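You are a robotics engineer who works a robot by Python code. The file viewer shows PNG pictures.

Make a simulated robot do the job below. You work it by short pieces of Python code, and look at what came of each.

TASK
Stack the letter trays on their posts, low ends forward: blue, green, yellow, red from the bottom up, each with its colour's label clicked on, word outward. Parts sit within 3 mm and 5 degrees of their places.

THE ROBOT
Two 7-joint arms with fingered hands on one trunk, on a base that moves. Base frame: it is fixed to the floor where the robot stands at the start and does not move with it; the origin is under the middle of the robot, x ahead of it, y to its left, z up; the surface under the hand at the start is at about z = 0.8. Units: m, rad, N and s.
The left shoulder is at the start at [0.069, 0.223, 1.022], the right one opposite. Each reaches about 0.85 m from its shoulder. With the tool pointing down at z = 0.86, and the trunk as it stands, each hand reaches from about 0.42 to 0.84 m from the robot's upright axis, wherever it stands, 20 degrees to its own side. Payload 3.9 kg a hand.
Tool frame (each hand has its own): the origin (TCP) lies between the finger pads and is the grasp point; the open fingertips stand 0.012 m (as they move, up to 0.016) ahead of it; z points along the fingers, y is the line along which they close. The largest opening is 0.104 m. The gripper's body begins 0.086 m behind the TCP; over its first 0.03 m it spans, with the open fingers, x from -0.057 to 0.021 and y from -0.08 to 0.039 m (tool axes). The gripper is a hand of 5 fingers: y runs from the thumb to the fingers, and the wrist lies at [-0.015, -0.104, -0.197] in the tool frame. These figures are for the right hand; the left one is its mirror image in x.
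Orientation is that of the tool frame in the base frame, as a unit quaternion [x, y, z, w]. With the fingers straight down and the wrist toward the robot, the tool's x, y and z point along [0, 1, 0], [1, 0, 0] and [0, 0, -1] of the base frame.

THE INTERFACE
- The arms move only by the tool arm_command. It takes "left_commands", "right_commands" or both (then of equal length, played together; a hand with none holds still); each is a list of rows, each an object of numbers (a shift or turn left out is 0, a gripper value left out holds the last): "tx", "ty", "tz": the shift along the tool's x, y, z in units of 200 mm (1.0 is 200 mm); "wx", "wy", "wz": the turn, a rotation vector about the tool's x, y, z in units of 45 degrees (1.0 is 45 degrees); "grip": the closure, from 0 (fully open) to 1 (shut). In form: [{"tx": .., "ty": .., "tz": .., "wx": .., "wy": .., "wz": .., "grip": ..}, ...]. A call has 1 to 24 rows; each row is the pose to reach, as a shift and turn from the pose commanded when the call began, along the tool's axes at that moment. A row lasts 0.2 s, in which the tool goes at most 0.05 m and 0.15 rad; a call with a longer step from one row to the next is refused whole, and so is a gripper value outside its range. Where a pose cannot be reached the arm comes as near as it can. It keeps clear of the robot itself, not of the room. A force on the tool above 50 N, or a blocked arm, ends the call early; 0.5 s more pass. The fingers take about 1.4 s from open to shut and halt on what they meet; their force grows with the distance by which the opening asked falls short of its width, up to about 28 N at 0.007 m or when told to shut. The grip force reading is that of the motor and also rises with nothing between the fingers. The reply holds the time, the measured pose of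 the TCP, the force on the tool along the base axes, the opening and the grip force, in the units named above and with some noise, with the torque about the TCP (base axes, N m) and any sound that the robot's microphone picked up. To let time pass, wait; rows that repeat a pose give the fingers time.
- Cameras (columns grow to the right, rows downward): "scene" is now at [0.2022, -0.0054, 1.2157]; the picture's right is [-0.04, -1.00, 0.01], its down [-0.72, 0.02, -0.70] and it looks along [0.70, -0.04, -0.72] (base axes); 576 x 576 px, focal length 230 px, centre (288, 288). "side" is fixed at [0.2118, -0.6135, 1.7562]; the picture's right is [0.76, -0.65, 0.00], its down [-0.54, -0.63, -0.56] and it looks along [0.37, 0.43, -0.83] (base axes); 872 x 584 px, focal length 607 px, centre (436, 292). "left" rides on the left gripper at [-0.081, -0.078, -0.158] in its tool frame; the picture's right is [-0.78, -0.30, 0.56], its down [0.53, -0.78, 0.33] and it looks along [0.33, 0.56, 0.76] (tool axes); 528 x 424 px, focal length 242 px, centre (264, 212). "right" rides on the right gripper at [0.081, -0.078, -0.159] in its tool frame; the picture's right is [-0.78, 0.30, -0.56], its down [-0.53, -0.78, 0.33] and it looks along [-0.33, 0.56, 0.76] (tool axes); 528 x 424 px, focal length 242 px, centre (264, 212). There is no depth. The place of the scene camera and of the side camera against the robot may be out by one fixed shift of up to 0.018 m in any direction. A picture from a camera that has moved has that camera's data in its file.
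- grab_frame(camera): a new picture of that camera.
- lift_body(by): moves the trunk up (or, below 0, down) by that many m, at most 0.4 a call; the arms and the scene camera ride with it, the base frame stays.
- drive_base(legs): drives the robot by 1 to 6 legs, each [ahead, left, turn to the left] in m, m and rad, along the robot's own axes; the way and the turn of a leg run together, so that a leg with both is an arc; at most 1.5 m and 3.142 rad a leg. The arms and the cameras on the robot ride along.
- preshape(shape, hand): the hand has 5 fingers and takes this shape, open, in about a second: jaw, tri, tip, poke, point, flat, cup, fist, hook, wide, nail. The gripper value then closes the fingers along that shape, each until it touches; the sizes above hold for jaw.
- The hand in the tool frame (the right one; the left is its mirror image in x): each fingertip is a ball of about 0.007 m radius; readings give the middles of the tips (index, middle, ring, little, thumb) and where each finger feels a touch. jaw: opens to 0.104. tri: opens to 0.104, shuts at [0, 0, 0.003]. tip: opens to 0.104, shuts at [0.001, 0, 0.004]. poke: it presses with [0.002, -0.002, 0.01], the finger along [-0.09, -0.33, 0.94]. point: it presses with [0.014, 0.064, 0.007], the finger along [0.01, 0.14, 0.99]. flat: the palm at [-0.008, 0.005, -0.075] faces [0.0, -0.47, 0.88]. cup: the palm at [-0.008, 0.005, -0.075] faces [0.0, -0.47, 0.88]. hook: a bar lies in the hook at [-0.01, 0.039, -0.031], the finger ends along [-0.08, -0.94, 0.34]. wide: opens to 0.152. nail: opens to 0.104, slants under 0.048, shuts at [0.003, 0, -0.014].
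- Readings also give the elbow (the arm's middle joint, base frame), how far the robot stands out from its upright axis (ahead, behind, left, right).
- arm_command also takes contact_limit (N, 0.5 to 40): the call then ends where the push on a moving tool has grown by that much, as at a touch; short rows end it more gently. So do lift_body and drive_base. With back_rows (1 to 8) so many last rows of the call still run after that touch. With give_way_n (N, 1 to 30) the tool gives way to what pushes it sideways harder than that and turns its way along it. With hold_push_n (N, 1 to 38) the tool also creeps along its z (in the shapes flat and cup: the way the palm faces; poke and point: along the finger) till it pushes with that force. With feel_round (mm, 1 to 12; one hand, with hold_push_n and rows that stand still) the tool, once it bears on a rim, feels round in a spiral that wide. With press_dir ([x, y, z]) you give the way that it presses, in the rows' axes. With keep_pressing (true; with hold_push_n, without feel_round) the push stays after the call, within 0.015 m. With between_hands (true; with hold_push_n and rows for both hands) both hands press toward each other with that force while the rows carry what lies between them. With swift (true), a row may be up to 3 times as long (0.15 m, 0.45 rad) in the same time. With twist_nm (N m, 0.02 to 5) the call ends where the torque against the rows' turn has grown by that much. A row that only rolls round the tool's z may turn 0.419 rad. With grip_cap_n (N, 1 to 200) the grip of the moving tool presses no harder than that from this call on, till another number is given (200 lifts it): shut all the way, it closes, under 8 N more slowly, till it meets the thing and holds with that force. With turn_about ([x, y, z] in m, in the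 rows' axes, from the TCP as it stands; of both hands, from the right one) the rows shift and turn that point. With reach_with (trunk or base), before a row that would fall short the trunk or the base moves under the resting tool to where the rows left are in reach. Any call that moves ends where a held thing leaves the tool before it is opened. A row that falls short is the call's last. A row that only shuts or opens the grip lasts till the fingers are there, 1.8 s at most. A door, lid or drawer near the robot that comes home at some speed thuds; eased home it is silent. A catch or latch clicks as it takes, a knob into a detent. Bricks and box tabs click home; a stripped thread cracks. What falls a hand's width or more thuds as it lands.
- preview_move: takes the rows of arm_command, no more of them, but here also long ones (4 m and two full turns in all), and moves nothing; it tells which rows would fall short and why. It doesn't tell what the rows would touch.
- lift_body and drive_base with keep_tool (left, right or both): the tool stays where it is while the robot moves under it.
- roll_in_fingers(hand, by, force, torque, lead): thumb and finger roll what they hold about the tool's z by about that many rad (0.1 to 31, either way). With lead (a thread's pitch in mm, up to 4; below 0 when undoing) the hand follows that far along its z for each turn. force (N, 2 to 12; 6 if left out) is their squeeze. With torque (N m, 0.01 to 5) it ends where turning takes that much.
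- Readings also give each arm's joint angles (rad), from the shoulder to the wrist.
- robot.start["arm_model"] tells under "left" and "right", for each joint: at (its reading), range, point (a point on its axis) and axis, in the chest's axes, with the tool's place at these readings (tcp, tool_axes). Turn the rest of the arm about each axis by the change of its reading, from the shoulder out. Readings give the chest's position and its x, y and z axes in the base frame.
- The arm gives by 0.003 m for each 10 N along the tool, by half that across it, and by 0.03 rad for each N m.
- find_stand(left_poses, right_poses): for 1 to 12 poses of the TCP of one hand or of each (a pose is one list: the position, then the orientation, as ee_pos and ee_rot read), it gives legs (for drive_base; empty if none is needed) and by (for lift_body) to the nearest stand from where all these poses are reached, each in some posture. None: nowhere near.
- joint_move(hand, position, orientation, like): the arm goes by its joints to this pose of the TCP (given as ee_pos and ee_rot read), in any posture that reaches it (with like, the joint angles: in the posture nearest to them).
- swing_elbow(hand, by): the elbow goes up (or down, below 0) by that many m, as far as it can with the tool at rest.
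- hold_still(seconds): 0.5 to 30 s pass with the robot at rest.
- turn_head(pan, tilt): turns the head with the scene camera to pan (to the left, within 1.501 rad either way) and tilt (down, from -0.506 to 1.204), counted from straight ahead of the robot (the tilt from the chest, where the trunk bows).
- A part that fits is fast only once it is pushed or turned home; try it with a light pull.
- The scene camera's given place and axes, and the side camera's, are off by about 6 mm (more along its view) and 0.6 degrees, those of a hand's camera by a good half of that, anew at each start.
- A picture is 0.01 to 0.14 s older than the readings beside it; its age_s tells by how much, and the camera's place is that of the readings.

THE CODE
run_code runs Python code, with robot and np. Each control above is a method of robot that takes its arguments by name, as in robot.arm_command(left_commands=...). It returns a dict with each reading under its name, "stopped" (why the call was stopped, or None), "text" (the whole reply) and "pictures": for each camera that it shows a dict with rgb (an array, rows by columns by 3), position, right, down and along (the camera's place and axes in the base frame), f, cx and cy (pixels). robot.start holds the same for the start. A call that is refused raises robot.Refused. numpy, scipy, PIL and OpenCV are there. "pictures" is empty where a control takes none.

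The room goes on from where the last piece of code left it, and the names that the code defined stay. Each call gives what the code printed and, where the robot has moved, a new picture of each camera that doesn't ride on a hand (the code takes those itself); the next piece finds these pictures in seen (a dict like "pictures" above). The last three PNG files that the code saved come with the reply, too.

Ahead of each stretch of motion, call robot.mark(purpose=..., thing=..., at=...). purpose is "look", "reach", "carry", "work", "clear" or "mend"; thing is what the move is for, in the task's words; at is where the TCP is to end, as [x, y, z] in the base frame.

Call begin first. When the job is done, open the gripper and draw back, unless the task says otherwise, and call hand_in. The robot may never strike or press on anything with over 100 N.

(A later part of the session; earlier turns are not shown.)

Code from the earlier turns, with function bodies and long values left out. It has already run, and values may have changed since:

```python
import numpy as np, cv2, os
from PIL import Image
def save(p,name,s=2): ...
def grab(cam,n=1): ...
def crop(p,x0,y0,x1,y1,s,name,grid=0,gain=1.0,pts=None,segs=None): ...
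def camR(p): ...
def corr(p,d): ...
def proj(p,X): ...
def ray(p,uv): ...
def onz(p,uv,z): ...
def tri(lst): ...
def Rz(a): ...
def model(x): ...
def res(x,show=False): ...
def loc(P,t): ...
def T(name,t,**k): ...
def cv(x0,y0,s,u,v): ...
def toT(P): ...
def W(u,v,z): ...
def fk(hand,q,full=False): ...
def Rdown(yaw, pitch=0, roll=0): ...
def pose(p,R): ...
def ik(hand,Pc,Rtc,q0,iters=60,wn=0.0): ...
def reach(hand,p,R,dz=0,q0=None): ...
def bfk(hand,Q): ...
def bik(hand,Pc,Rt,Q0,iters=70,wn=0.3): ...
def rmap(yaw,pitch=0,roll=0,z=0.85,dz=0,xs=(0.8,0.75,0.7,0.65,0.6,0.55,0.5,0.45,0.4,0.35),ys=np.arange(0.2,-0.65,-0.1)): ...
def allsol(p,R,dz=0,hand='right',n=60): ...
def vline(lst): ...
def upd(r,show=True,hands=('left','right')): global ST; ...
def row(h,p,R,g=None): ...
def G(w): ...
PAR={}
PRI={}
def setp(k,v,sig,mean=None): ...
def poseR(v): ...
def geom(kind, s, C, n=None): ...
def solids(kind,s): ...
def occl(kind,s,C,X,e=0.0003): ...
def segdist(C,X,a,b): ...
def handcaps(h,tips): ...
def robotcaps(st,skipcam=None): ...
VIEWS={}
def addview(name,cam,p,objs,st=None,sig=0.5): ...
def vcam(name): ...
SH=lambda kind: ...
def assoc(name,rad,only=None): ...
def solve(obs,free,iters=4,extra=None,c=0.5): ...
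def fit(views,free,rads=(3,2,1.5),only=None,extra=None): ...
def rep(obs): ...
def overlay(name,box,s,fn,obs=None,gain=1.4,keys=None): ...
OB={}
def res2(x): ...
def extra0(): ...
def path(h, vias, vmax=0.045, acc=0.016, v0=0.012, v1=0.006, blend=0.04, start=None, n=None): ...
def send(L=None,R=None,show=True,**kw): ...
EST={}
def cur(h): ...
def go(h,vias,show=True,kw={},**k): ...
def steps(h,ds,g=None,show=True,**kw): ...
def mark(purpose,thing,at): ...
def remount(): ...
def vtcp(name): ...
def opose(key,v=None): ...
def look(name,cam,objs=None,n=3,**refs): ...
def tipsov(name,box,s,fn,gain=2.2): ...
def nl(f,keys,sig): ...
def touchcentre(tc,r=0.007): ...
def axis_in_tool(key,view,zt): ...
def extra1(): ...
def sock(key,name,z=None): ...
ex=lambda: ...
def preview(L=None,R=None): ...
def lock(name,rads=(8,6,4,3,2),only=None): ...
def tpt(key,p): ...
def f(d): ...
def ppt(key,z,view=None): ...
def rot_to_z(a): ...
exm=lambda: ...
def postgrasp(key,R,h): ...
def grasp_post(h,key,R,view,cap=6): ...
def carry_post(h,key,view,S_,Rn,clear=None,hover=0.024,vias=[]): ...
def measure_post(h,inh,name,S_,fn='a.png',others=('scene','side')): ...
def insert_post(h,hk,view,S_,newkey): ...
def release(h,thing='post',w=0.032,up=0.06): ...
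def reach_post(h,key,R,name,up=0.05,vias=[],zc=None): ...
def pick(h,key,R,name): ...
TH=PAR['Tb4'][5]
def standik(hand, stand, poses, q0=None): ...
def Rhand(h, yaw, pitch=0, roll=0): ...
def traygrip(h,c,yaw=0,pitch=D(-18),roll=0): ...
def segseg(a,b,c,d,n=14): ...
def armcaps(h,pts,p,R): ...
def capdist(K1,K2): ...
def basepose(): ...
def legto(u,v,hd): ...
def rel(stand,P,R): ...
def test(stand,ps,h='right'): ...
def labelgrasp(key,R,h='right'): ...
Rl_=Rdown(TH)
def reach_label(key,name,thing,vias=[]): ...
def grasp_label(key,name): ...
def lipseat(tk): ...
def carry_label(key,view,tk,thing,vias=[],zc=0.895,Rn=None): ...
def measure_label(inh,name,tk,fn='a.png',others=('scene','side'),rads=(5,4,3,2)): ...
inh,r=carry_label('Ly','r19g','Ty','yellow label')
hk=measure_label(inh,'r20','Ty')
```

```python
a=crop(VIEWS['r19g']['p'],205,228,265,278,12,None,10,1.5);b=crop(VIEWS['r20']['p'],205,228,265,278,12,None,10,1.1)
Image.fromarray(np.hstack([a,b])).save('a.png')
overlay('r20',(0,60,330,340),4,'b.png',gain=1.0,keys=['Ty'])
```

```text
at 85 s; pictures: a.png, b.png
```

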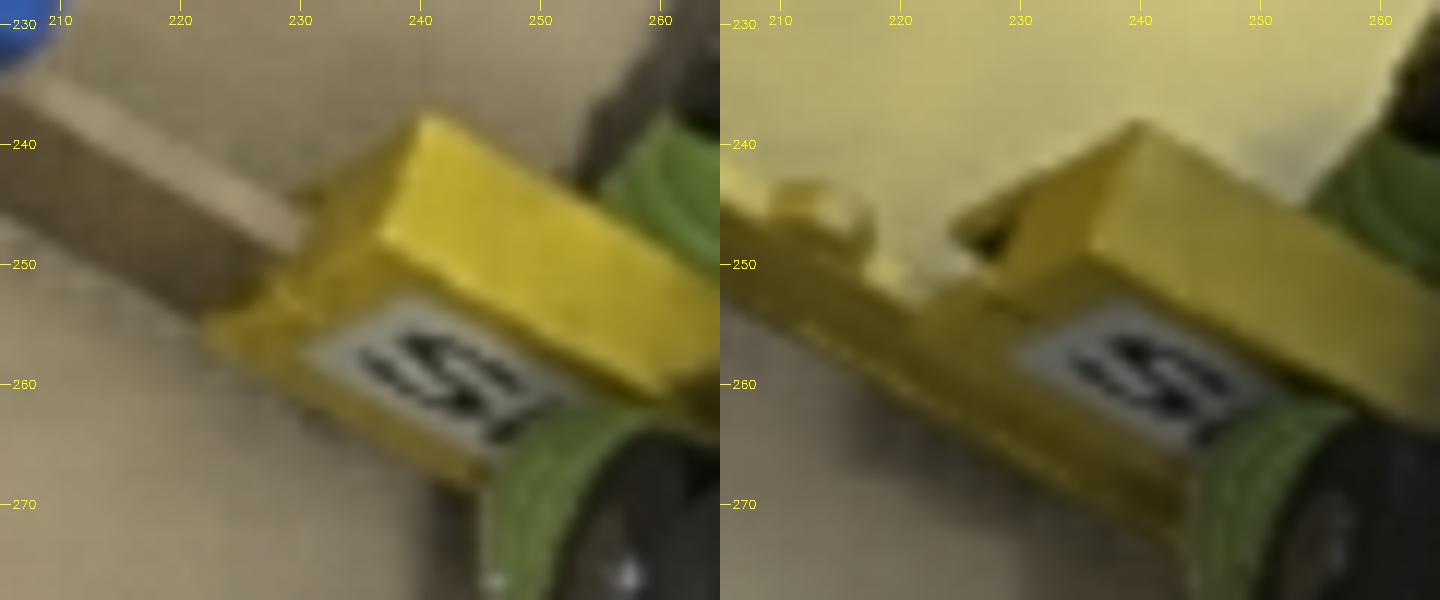

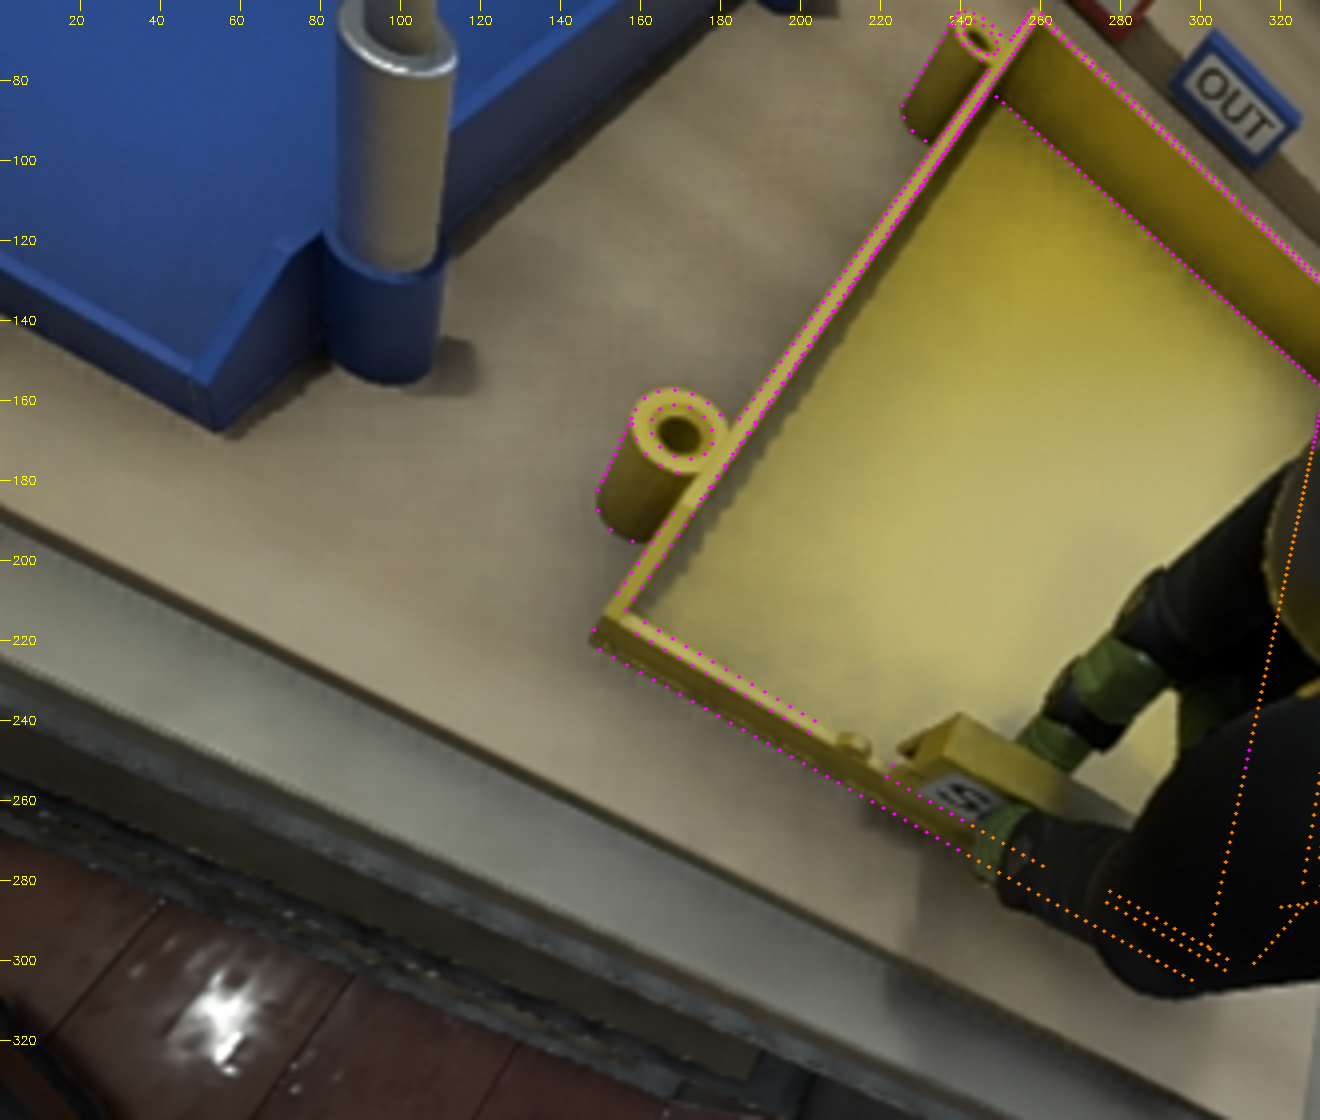

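```python
def lpt(key,p,view=None):
    t,R,_=opose(key,VIEWS[view] if view else None);return t+R@np.array(p)
lt,lw,lh=PAR['s_label']
MP=[([lt,lw,0],(239.8,237.8)),([-lt,lw,0],(235.7,248.3)),([lt,lw,-lh],(224,247.3)),([-lt,lw,-lh],(220.7,256.2))]
p,R=vtcp('r20');setp(hk,list(p+R@inh)+[0,0,TH],[.003,.003,.0003,.02,.08,.06])
exm=lambda:nl(lambda:np.concatenate([proj(vcam('r20'),lpt(hk,q))-uv for q,uv in MP]),[hk],0.25)+nl(lambda:(axis_in_tool(hk,'r20',0.0036)-inh)[:2],[hk],0.0008)
solve([],[hk],4,exm);SKIP={'lb','lv','le'}
obs,sd=fit(['r20'],[hk],(1.5,1.2),only=[hk],extra=exm);SKIP=set()
Rt=Rz(TH);print([(proj(vcam('r20'),lpt(hk,q))-uv).round(1) for q,uv in MP])
print('slot-lip',Rt.T@(ppt(hk,-0.027)-lipseat('Ty')+[0,0,0.0136])*1000,'axis',Rt.T@opose(hk)[1][:,2],'yaw',PAR[hk][5]-TH,sd)
# lip height from two close views
for v,uvs in (('r20',[(160,217.2),(200,240.3)]),('r5',[(20,173),(60,134.5)])):
    for uv in uvs:
        print(v,[ (Rz(TH).T@(onz(vcam(v),uv,PAR['Ty'][2]+z)-PAR['Ty' if v=='r20' else 'Tb4'][:3]))[0].round(4) for z in (.013,.015,.017)])
a=overlay('r20',(145,200,245,270),12,'a.png',gain=1.0,keys=['Ty',hk]);a=overlay('r5',(0,80,130,210),8,'b.png',gain=1.3,keys=['Tb4'])
```

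```text
[array([0.1, 0. ]), array([0., 0.]), array([ 0.4, -0.4]), array([-0.5,  0.4])]
slot-lip [-2.0894 -1.0652  8.0261] axis [0.0114 0.0188 0.9998] yaw 0.015379650020627661 {'Hr20': array([0.0002, 0.0001, 0.0003, 0.0066, 0.007 , 0.0083])}
r20 [np.float64(-0.1153), np.float64(-0.1162), np.float64(-0.117)]
r20 [np.float64(-0.1154), np.float64(-0.1163), np.float64(-0.1171)]
r5 [np.float64(-0.1172), np.float64(-0.1175), np.float64(-0.1179)]
r5 [np.float64(-0.1172), np.float64(-0.1175), np.float64(-0.1179)]
at 85 s; pictures: a.png, b.png
```

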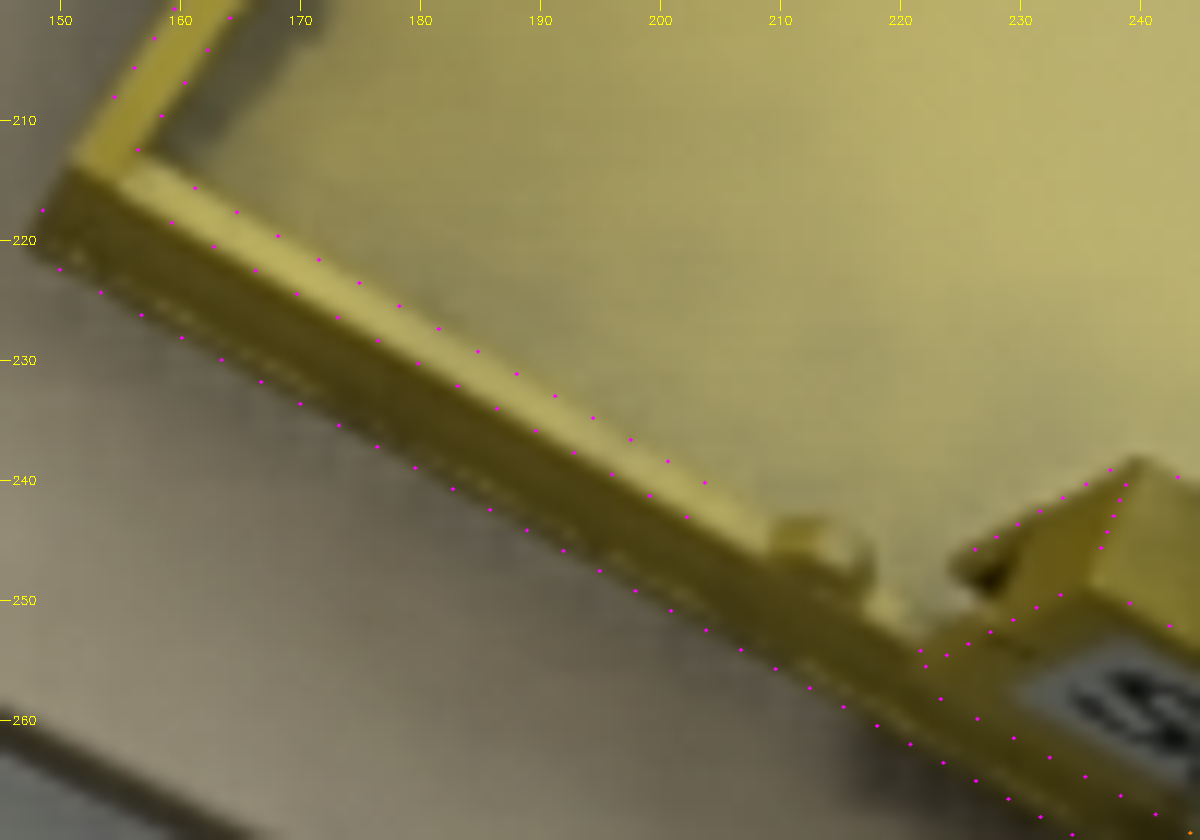

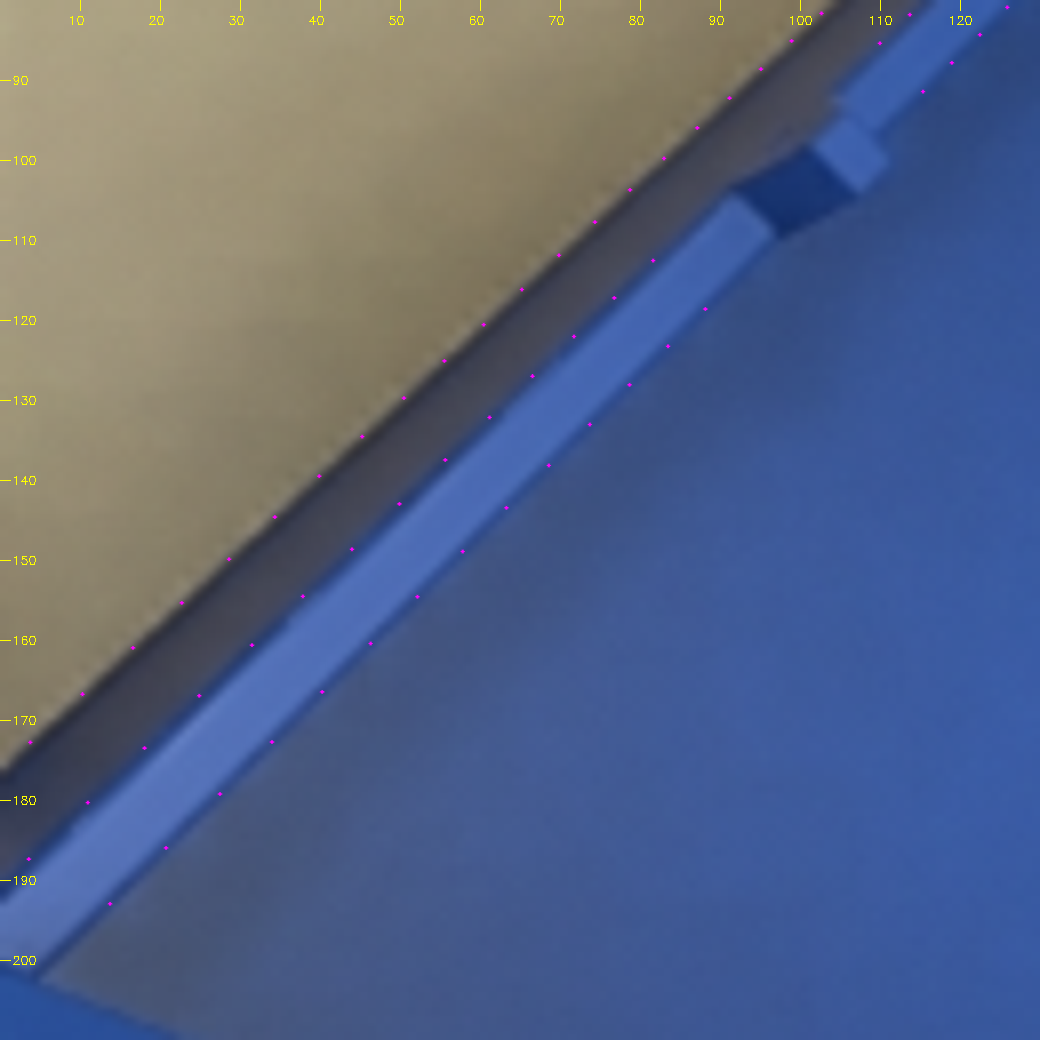

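```python
def label_target(hk,view,tk):
    p,R=vtcp(view);EST['right']=(p,R);t,Ro,_=opose(hk);dR=Rz(PAR[tk][5])@Ro.T;return lipseat(tk)+dR@(p-t),dR@R
pseat,Rn=label_target(hk,'r20','Ty');h0=cur('right')[0][2]-pseat[2];print(pseat,h0)
hs=[a for a in (0.022,0.019,0.016,0.0135,0.011,0.008,0.005,0.003,0.001,-0.001,-0.003) if a<h0-0.001]
r=send(R=[(pseat+[0,0,a],Rn,None) for a in hs],contact_limit=5)
look('r21','right');lock('r21',(3,2,1.5));print((vtcp('r21')[0]-pseat)*1000,r['right_fingertips'])
setp('LyS',list(lipseat('Ty'))+[0,0,PAR['Ty'][5]],[.002,.002,.004,.04,.08,.06]);VIEWS['r21']['objs']['LyS']='label'
overlay('r21',(190,215,290,290),12,'a.png',gain=1.1,keys=['Ty','LyS'])
```

```text
[ 0.4916 -0.501   0.84  ] 0.02142390969360064
t 87.7 stopped: None
  right [0.4923, -0.5016, 0.8407] T [-0.1165 -0.2407  0.8407] [0.632, 0.775, 0.01, -0.003] F [-0.3, -0.1, 3.0] M [0.0, 0.06, 0.01] w 0.0017 gf 6.2 elbowT [-0.432 -0.461  1.123] q [0.569, 1.388, -1.0, 2.218, 0.565, -0.922, 1.115]
  extra {'right_touch': [[0.0009, 0.0031, 0.0038], None, None, None, [0.0018, -0.0057, 0.0036]], "right joints allow a turn about the tool's z of": [1.92, -0.524], 'heard': 'snap'}
[ 0.856  -0.1741 -0.3301] [[0.0012, 0.0096, 0.0044], [-0.0085, -0.0018, -0.0597], [-0.0252, -0.0038, -0.0659], [-0.0368, -0.0058, -0.071], [0.0006, -0.0102, 0.0042]]
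at 88 s; pictures: scene, side, a.png
```

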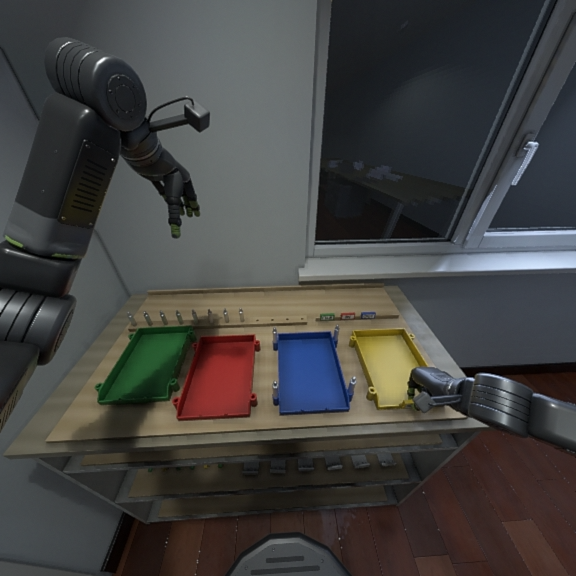

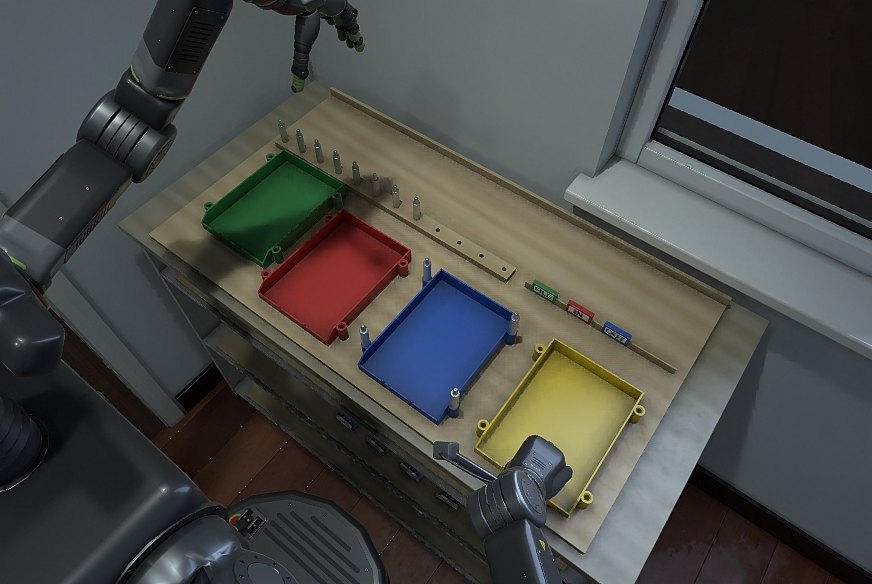

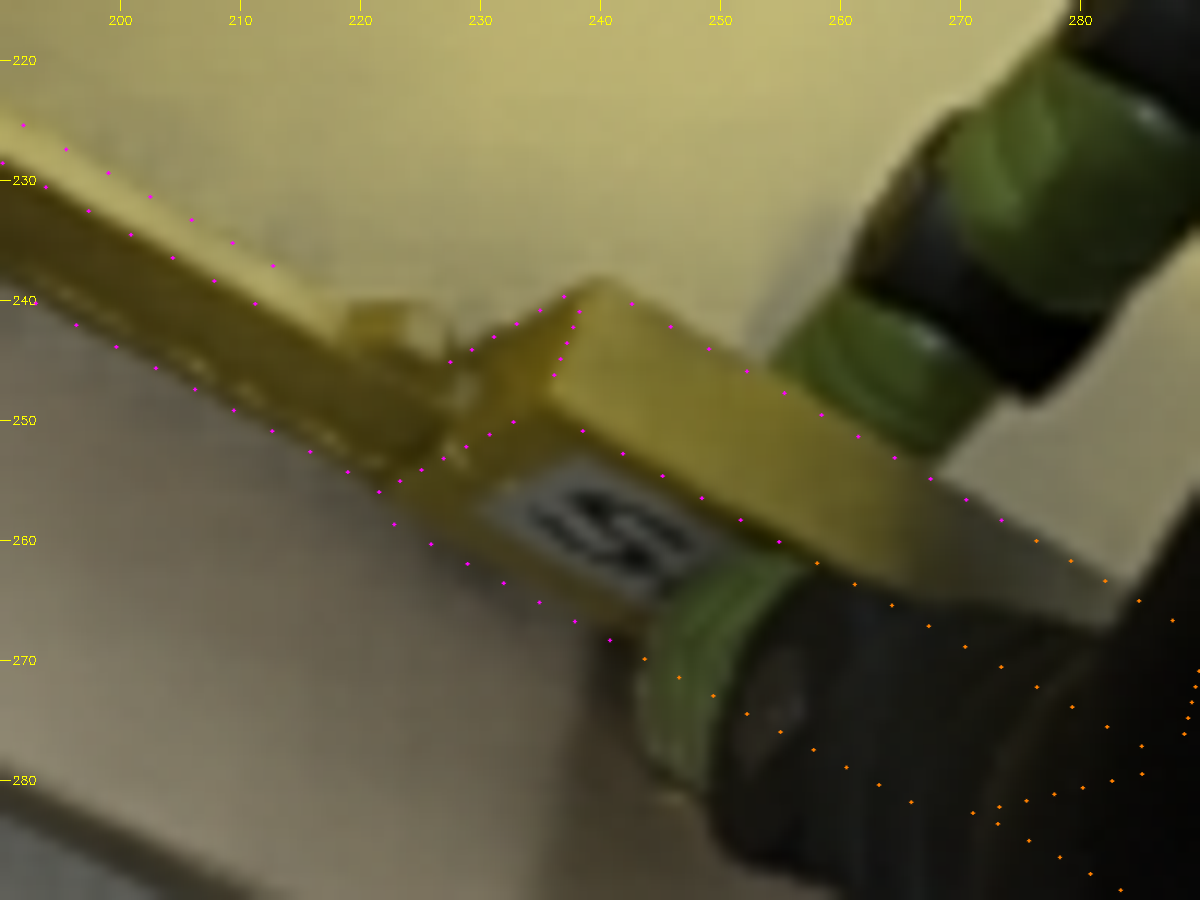

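```python
def pulltest(name,thing,tk,up=0.0075):
    p,R=cur('right');mark('work',thing,p+[0,0,0.004])
    r=steps('right',[(0,0,up*0.5),(0,0,up),(0,0,up),(0,0,up)],show=False);print('pull force',r.get('right_mean force'),r.get('heard'),r['right_ee_pos'])
    look(name,'right',n=2);return r
r=pulltest('r22','yellow label','Ty')
a=crop(VIEWS['r21']['p'],140,200,270,280,10,None,10,1.1);b=crop(VIEWS['r22']['p'],140,200,270,280,10,None,10,1.1)
Image.fromarray(np.vstack([a,b])).save('a.png')
```

```text
pull force [0.44, 0.2, -1.49] None [0.4938, -0.501, 0.845]
at 89 s; pictures: scene, side, a.png
```

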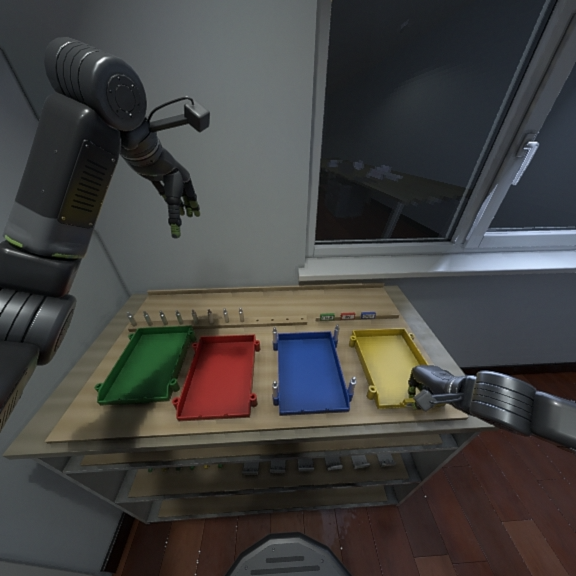

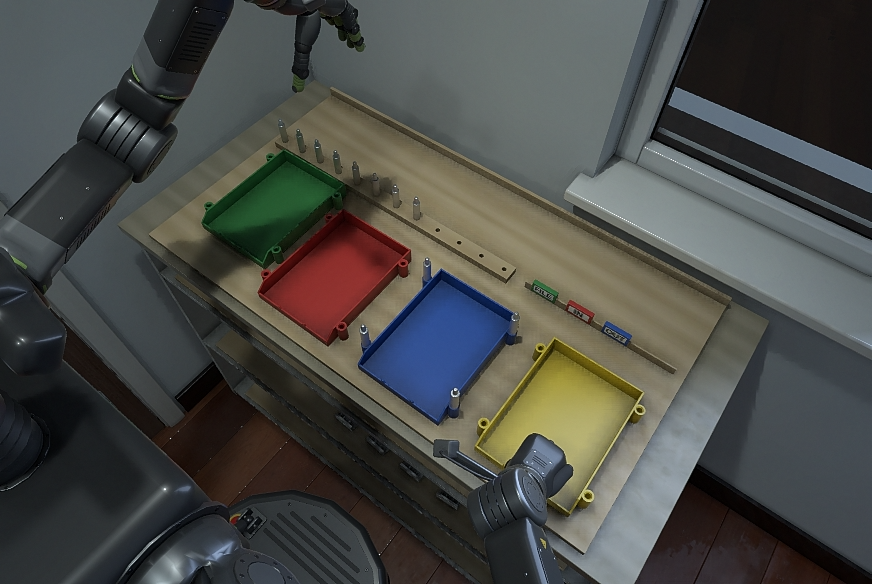

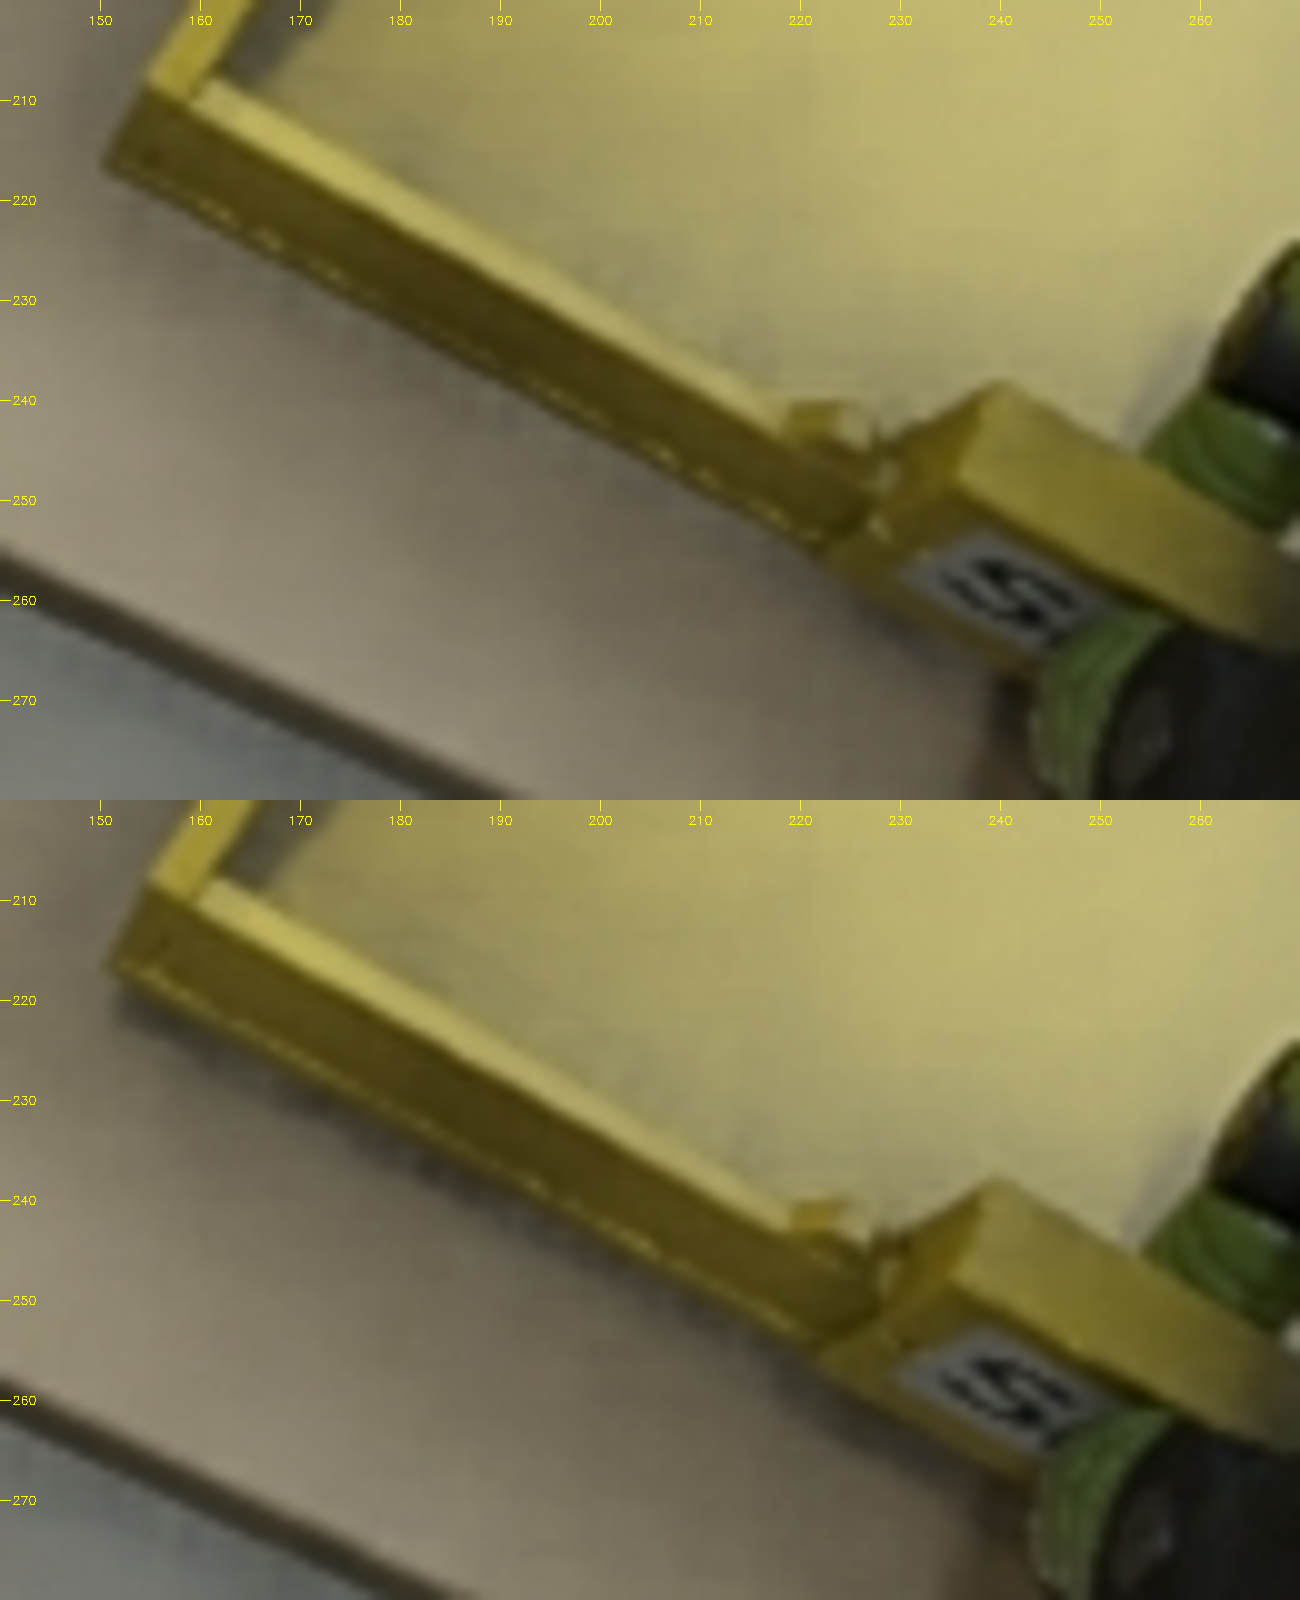

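```python
def finish_label(thing,down=0.005):
    steps('right',[(0,0,-down*0.6),(0,0,-down)],show=False);release('right',thing,0.026,0.05)
finish_label('yellow label')
OB['LyS']='label'
p,R=cur('right')
r=reach_label('Lb','r23','blue label',vias=[(np.r_[p[:2],0.905],None,None)])
r=grasp_label('Lb','r23')
t=r.get('right_touch')
if t and t[0] and t[4]:
    inh,r=carry_label('Lb','r23g','Tb4','blue label',vias=[(W(0.03,-0.14,0.95),None,None),(W(-0.06,-0.01,0.93),None,None)],zc=0.90)
    look('r24','right');obs=lock('r24',(4,2,1.5));rep(obs)
    a=crop(VIEWS['r23g']['p'],205,225,275,280,10,None,10,1.8);b=crop(VIEWS['r24']['p'],205,225,275,280,10,None,10,1.8)
    Image.fromarray(np.hstack([a,b])).save('a.png')
```

```text
t 94.9 stopped: None
  right [0.8018, -0.4305, 0.8629] T [ 0.201  -0.2381  0.8629] [0.626, 0.78, 0.001, 0.003] F [0.2, 0.6, -0.5] M [0.0, 0.04, 0.01] w 0.0261 gf 0.1 elbowT [-0.203 -0.288  1.073] q [1.182, 0.51, -0.97, 0.801, 0.916, -0.93, 0.211]
  extra {"right joints allow a turn about the tool's z of": [1.047, -0.524]}
r23 392 med|r| 0.40; 
label moved [  0.1006  -0.4417  -0.0044   0.4943 -17.2789  -1.7557] off [-1.207   0.4872 24.3006]
t 97.9 stopped: None
  right [0.8021, -0.429, 0.8397] T [ 0.2016 -0.2367  0.8397] [0.626, 0.78, -0.011, -0.01] F [0.1, -0.2, 0.2] M [-0.01, 0.01, -0.02] w 0.0053 gf 5.5 elbowT [-0.199 -0.27   1.069] q [1.18, 0.459, -0.965, 0.689, 0.937, -0.908, 0.15]
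  extra {'left_mean force': [-0.14, 0.13, -0.17], 'right_mean force': [0.07, -0.13, 0.3], 'right_touch': [[0.0015, 0.0046, 0.0038], None, None, None, [-0.0005, -0.0057, 0.0028]], "right joints allow a turn about the tool's z of": [0.873, -0.349]}
[[0.0012, 0.0079, 0.0038], [-0.0083, -0.0036, -0.0499], [-0.0256, -0.008, -0.0567], [-0.0359, -0.0077, -0.0641], [0.0001, -0.0107, 0.0024]]
label in tool [-0.1498 -0.473  -3.5226]
t 102.4 stopped: None
  right [0.4415, -0.2665, 0.8654] T [-0.1154 -0.0002  0.8654] [0.628, 0.779, 0.002, -0.003] F [0.0, 0.2, 0.4] M [0.0, 0.01, 0.0] w 0.0035 gf 6.1 elbowT [-0.263 -0.312  1.002] q [0.885, 0.6, -1.269, 2.25, 0.374, -1.707, 1.361]
  extra {'right_touch': [[0.0, 0.0042, 0.0038], None, None, None, [-0.0002, -0.0055, 0.0036]], "right joints allow a turn about the tool's z of": [0.349, -4.363]}
r24 802 med|r| 0.21;
at 102 s; pictures: scene, side, a.png
```

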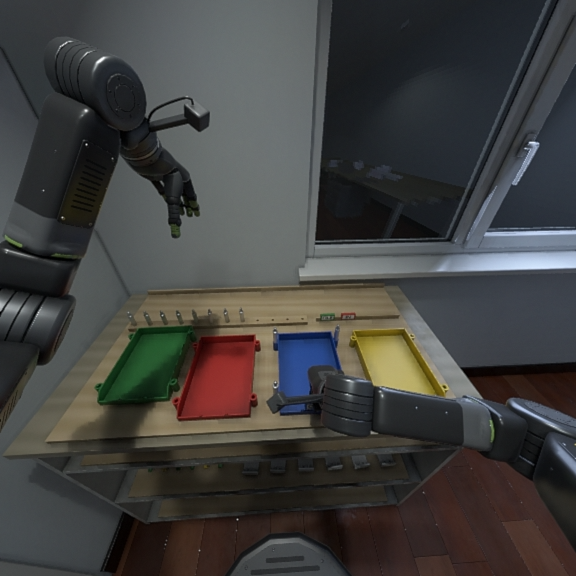

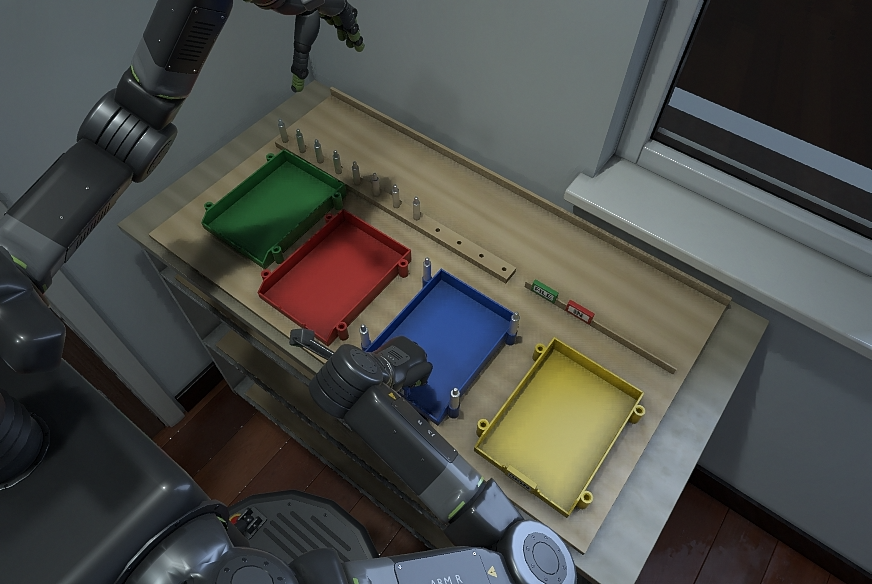

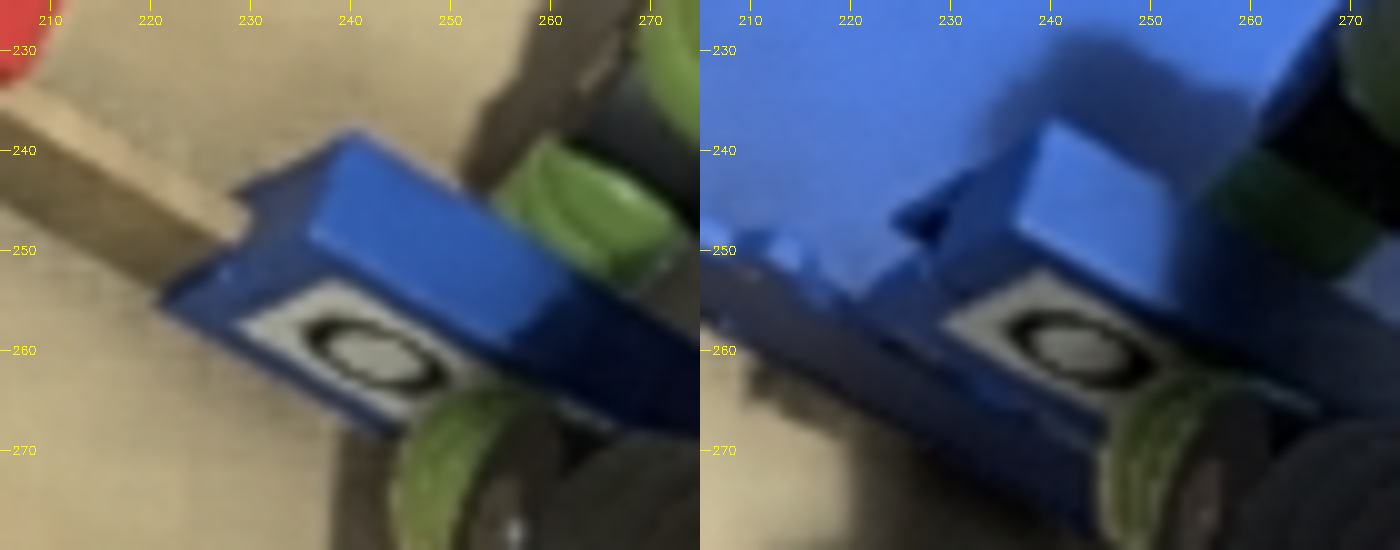

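```python
def lock(name,rads=(8,6,4,3,2),only=None):
    keep=PRI['v_'+name];PRI['v_'+name]=(keep[0],np.array([.002]*3+[.0015]*3))
    obs,sd=fit([name],['v_'+name],rads,only=only);PRI['v_'+name]=keep;return obs
CNT=[0]
def rekey(old,views,sig=(.004,.004,1e-5,1e-5,1e-5,.03)):
    CNT[0]+=1;new=old.split('#')[0]+'#%d'%CNT[0];setp(new,PAR[old].copy(),sig)
    for d in [OB]+[VIEWS[v]['objs'] for v in views]:
        if old in d: d[new]=d.pop(old)
    return new
def ride(child,old,new):
    t0,R0_,_=opose(old);t1,R1,_=opose(new);PAR[child][:3]=t1+R1@R0_.T@(PAR[child][:3]-t0);PAR[child][5]+=PAR[new][5]-PAR[old][5]
TK={'g':'Tg','r':'Tr','b':'Tb4','y':'Ty'}
KIDS={'b':['bFR','bFL','bBR','bBL'],'y':['LyS'],'g':[],'r':[]}
def refit(cols,views,rads=(3,2,1.2),sig=(.004,.004,1e-5,1e-5,1e-5,.03)):
    old={c:TK[c] for c in cols}
    for c in cols: TK[c]=rekey(TK[c],views,sig)
    only=[k for k in OB if not any(k in KIDS[c] for c in cols)]
    obs,sd=fit(views,[TK[c] for c in cols]+['v_'+v for v in views if VIEWS[v]['cam']!='side'],rads,only=only);rep(obs)
    for c in cols:
        print(c,'moved',((PAR[TK[c]]-PAR[old[c]])*1000).round(1),'sd',(sd[TK[c]]*1000).round(1))
        for k in KIDS[c]: ride(k,old[c],TK[c])
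look('side24','side');look('scene24','scene');lock('scene24',(3,2))
refit('by',['r24','side24','scene24'])
def fit_label(view,inh,uvs,tk):
    hk='H'+view;MP=list(zip(([lt,lw,0],[-lt,lw,0],[lt+.0005,lw,-lh],[-lt-.0005,lw,-lh]),uvs))
    p,R=vtcp(view);setp(hk,list(p+R@inh)+[0,0,np.arctan2(R[1,1],R[0,1])],[.003,.003,.0004,.02,.08,.06]);VIEWS[view]['objs'][hk]='label'
    exm=lambda:nl(lambda:np.concatenate([proj(vcam(view),lpt(hk,q))-uv for q,uv in MP]),[hk],0.25)+nl(lambda:(axis_in_tool(hk,view,0.0036)-inh)[:2],[hk],0.0008)
    solve([],[hk],4,exm);SKIP.update({'lb','lv','le'});obs,sd=fit([view],[hk],(1.5,1.2),only=[hk],extra=exm);SKIP.clear()
    Rt=Rz(PAR[tk][5]);print([(proj(vcam(view),lpt(hk,q))-uv).round(1) for q,uv in MP])
    print('slot-lip',Rt.T@(ppt(hk,-0.027)-lipseat(tk)+[0,0,0.0136])*1000,'axis',Rt.T@opose(hk)[1][:,2],'yaw',PAR[hk][5]-PAR[tk][5],sd[hk]*1000)
    overlay(view,(170,205,300,290),9,'a.png',gain=1.7,keys=[tk,hk]);return hk
hk=fit_label('r24',inh,[(240.3,236.7),(236.3,247.3),(224,247),(220.7,255.8)],TK['b'])
```

```text
r24 654 med|r| 0.16; side24 1823 med|r| 0.13; scene24 1440 med|r| 0.28; 
b moved [ 0.1  0.  -0.   0.   0.  -0.2] sd [0.1 0.1 0.  0.  0.  0.5]
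y moved [ 0.6  0.3 -0.  -0.   0.  -3.3] sd [0.1 0.1 0.  0.  0.  0.6]
[array([0. , 0.2]), array([-0. , -0.1]), array([ 0.6, -0.8]), array([-0.7,  0.9])]
slot-lip [ 0.3182  0.3026 10.8236] axis [0.0459 0.0045 0.9989] yaw -0.00031509386118172555 [0.2677 0.14   0.3767 6.5953 7.2048 9.0219]
at 102 s; pictures: a.png
```

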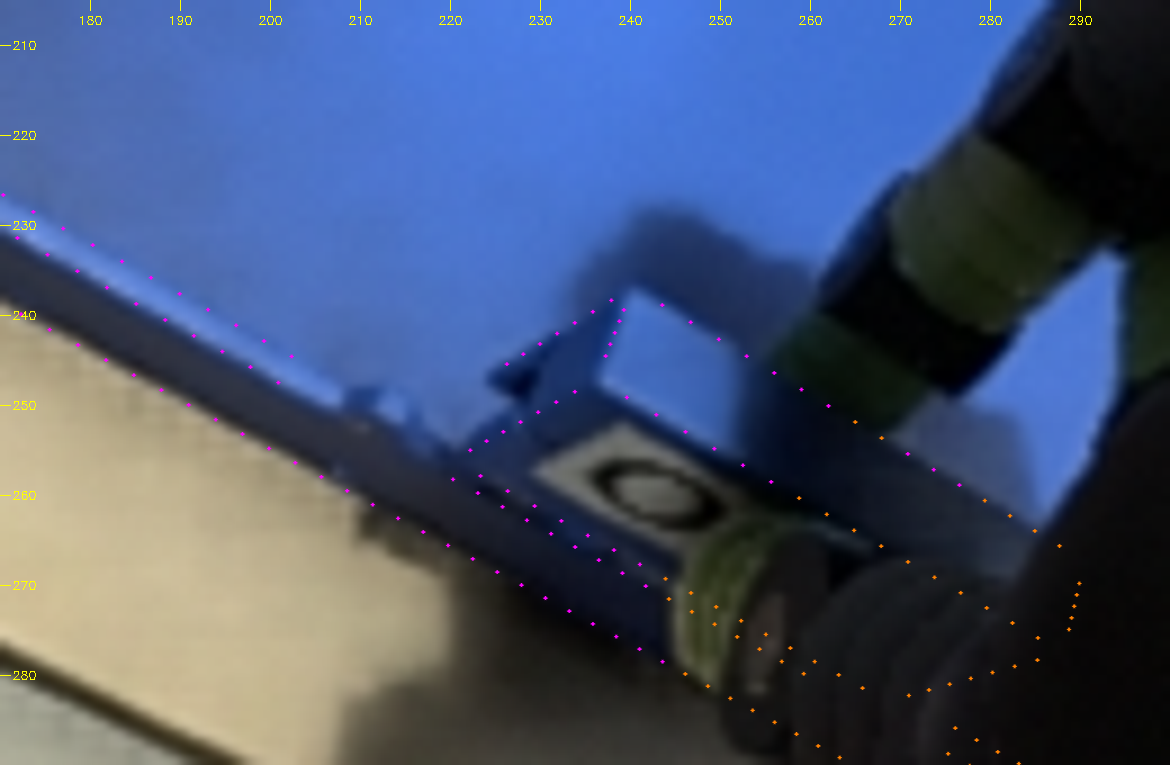

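```python
def click_label(hk,view,tk,thing,newkey):
    pseat,Rn=label_target(hk,view,tk);h0=cur('right')[0][2]-pseat[2];mark('work',thing,pseat)
    hs=[a for a in (0.025,0.022,0.019,0.016,0.0135,0.011,0.008,0.005,0.003,0.001,-0.001,-0.003) if a<h0-0.001]
    r=send(R=[(pseat+[0,0,a],Rn,None) for a in hs],contact_limit=5.5)
    look(view+'i','right',n=2);lock(view+'i',(3,2,1.5));e=(vtcp(view+'i')[0]-pseat)*1000;print('seat error',e,'heard',r.get('heard'))
    setp(newkey,list(lipseat(tk))+[0,0,PAR[tk][5]],[.002,.002,.004,.04,.08,.06]);VIEWS[view+'i']['objs'][newkey]='label'
    a=overlay(view+'i',(150,200,290,285),8,None,gain=1.7,keys=[tk,newkey])
    ok='snap' in str(r.get('heard')) and e[2]<1
    if ok:
        r=pulltest(view+'p',thing,tk,up=0.0075 if not r['stopped'] else 0.006);ok=r['right_mean force'][2]<-0.7
        a=np.vstack([a,crop(VIEWS[view+'p']['p'],150,200,290,285,8,None,10,1.7)])
    Image.fromarray(a).save('a.png');return ok
ok=click_label(hk,'r24',TK['b'],'blue label','LbS');print(ok)
```

```text
t 104.5 stopped: stopped in row 8 (right hand): the force on the tool changed by as much as was asked; the commanded pose now lies on the row's line, as far along as the tool got
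  right [0.4409, -0.2677, 0.8486] T [-0.1163 -0.0013  0.8486] [0.627, 0.779, 0.02, 0.007] F [0.5, -0.3, 1.2] M [-0.03, 0.0, 0.0] w 0.0046 gf 5.6 elbowT [-0.275 -0.317  0.995] q [0.843, 0.616, -1.302, 2.25, 0.274, -1.662, 1.379]
  extra {'right_touch': [[0.0007, 0.0024, 0.0042], None, None, None, [0.0003, -0.0065, 0.0022]], "right joints allow a turn about the tool's z of": [1.396, -4.538], 'stopped in row 8 (right hand)': "the force on the tool changed by as much as was asked; the commanded pose now lies on the row's line, as far along as the tool got"}
seat error [ 0.8691 -0.5343  9.4029] heard None
False
at 104 s; pictures: scene, side, a.png
```

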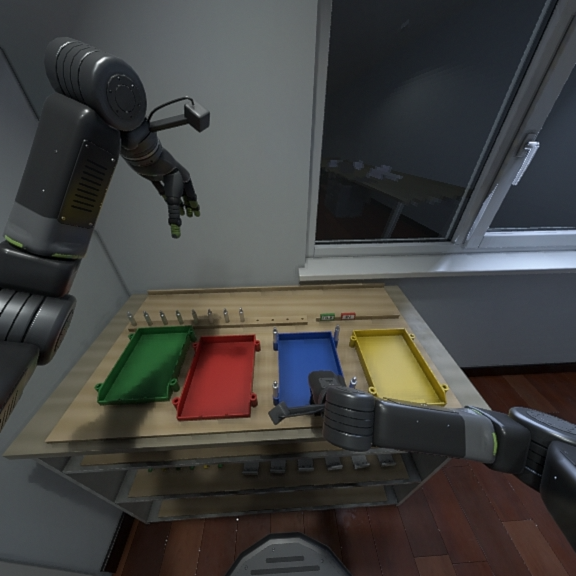

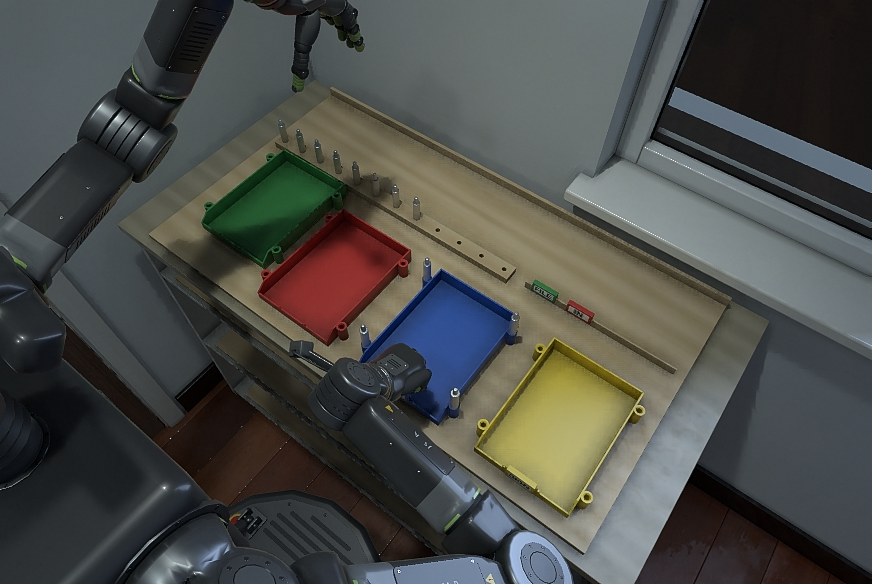

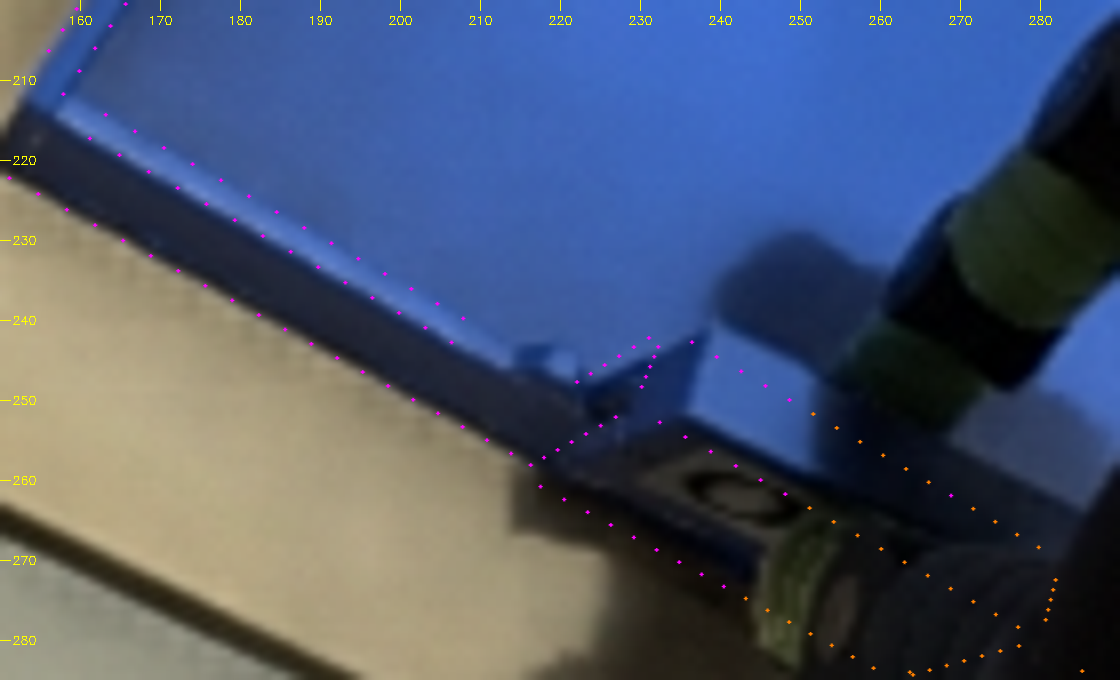

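```python
im=VIEWS['r24i']['p'];q=dict(im);q['rgb']=255*(np.clip(grab('right',6)['rgb'],0,255)/255)**0.55
crop(q,205,228,290,283,15,'a.png',10,1.2)
look('side24i','side',n=4);u=proj(vcam('side24i'),lipseat(TK['b'])).round();print(u)
```

```text
[397. 388.]
at 104 s; pictures: a.png
```

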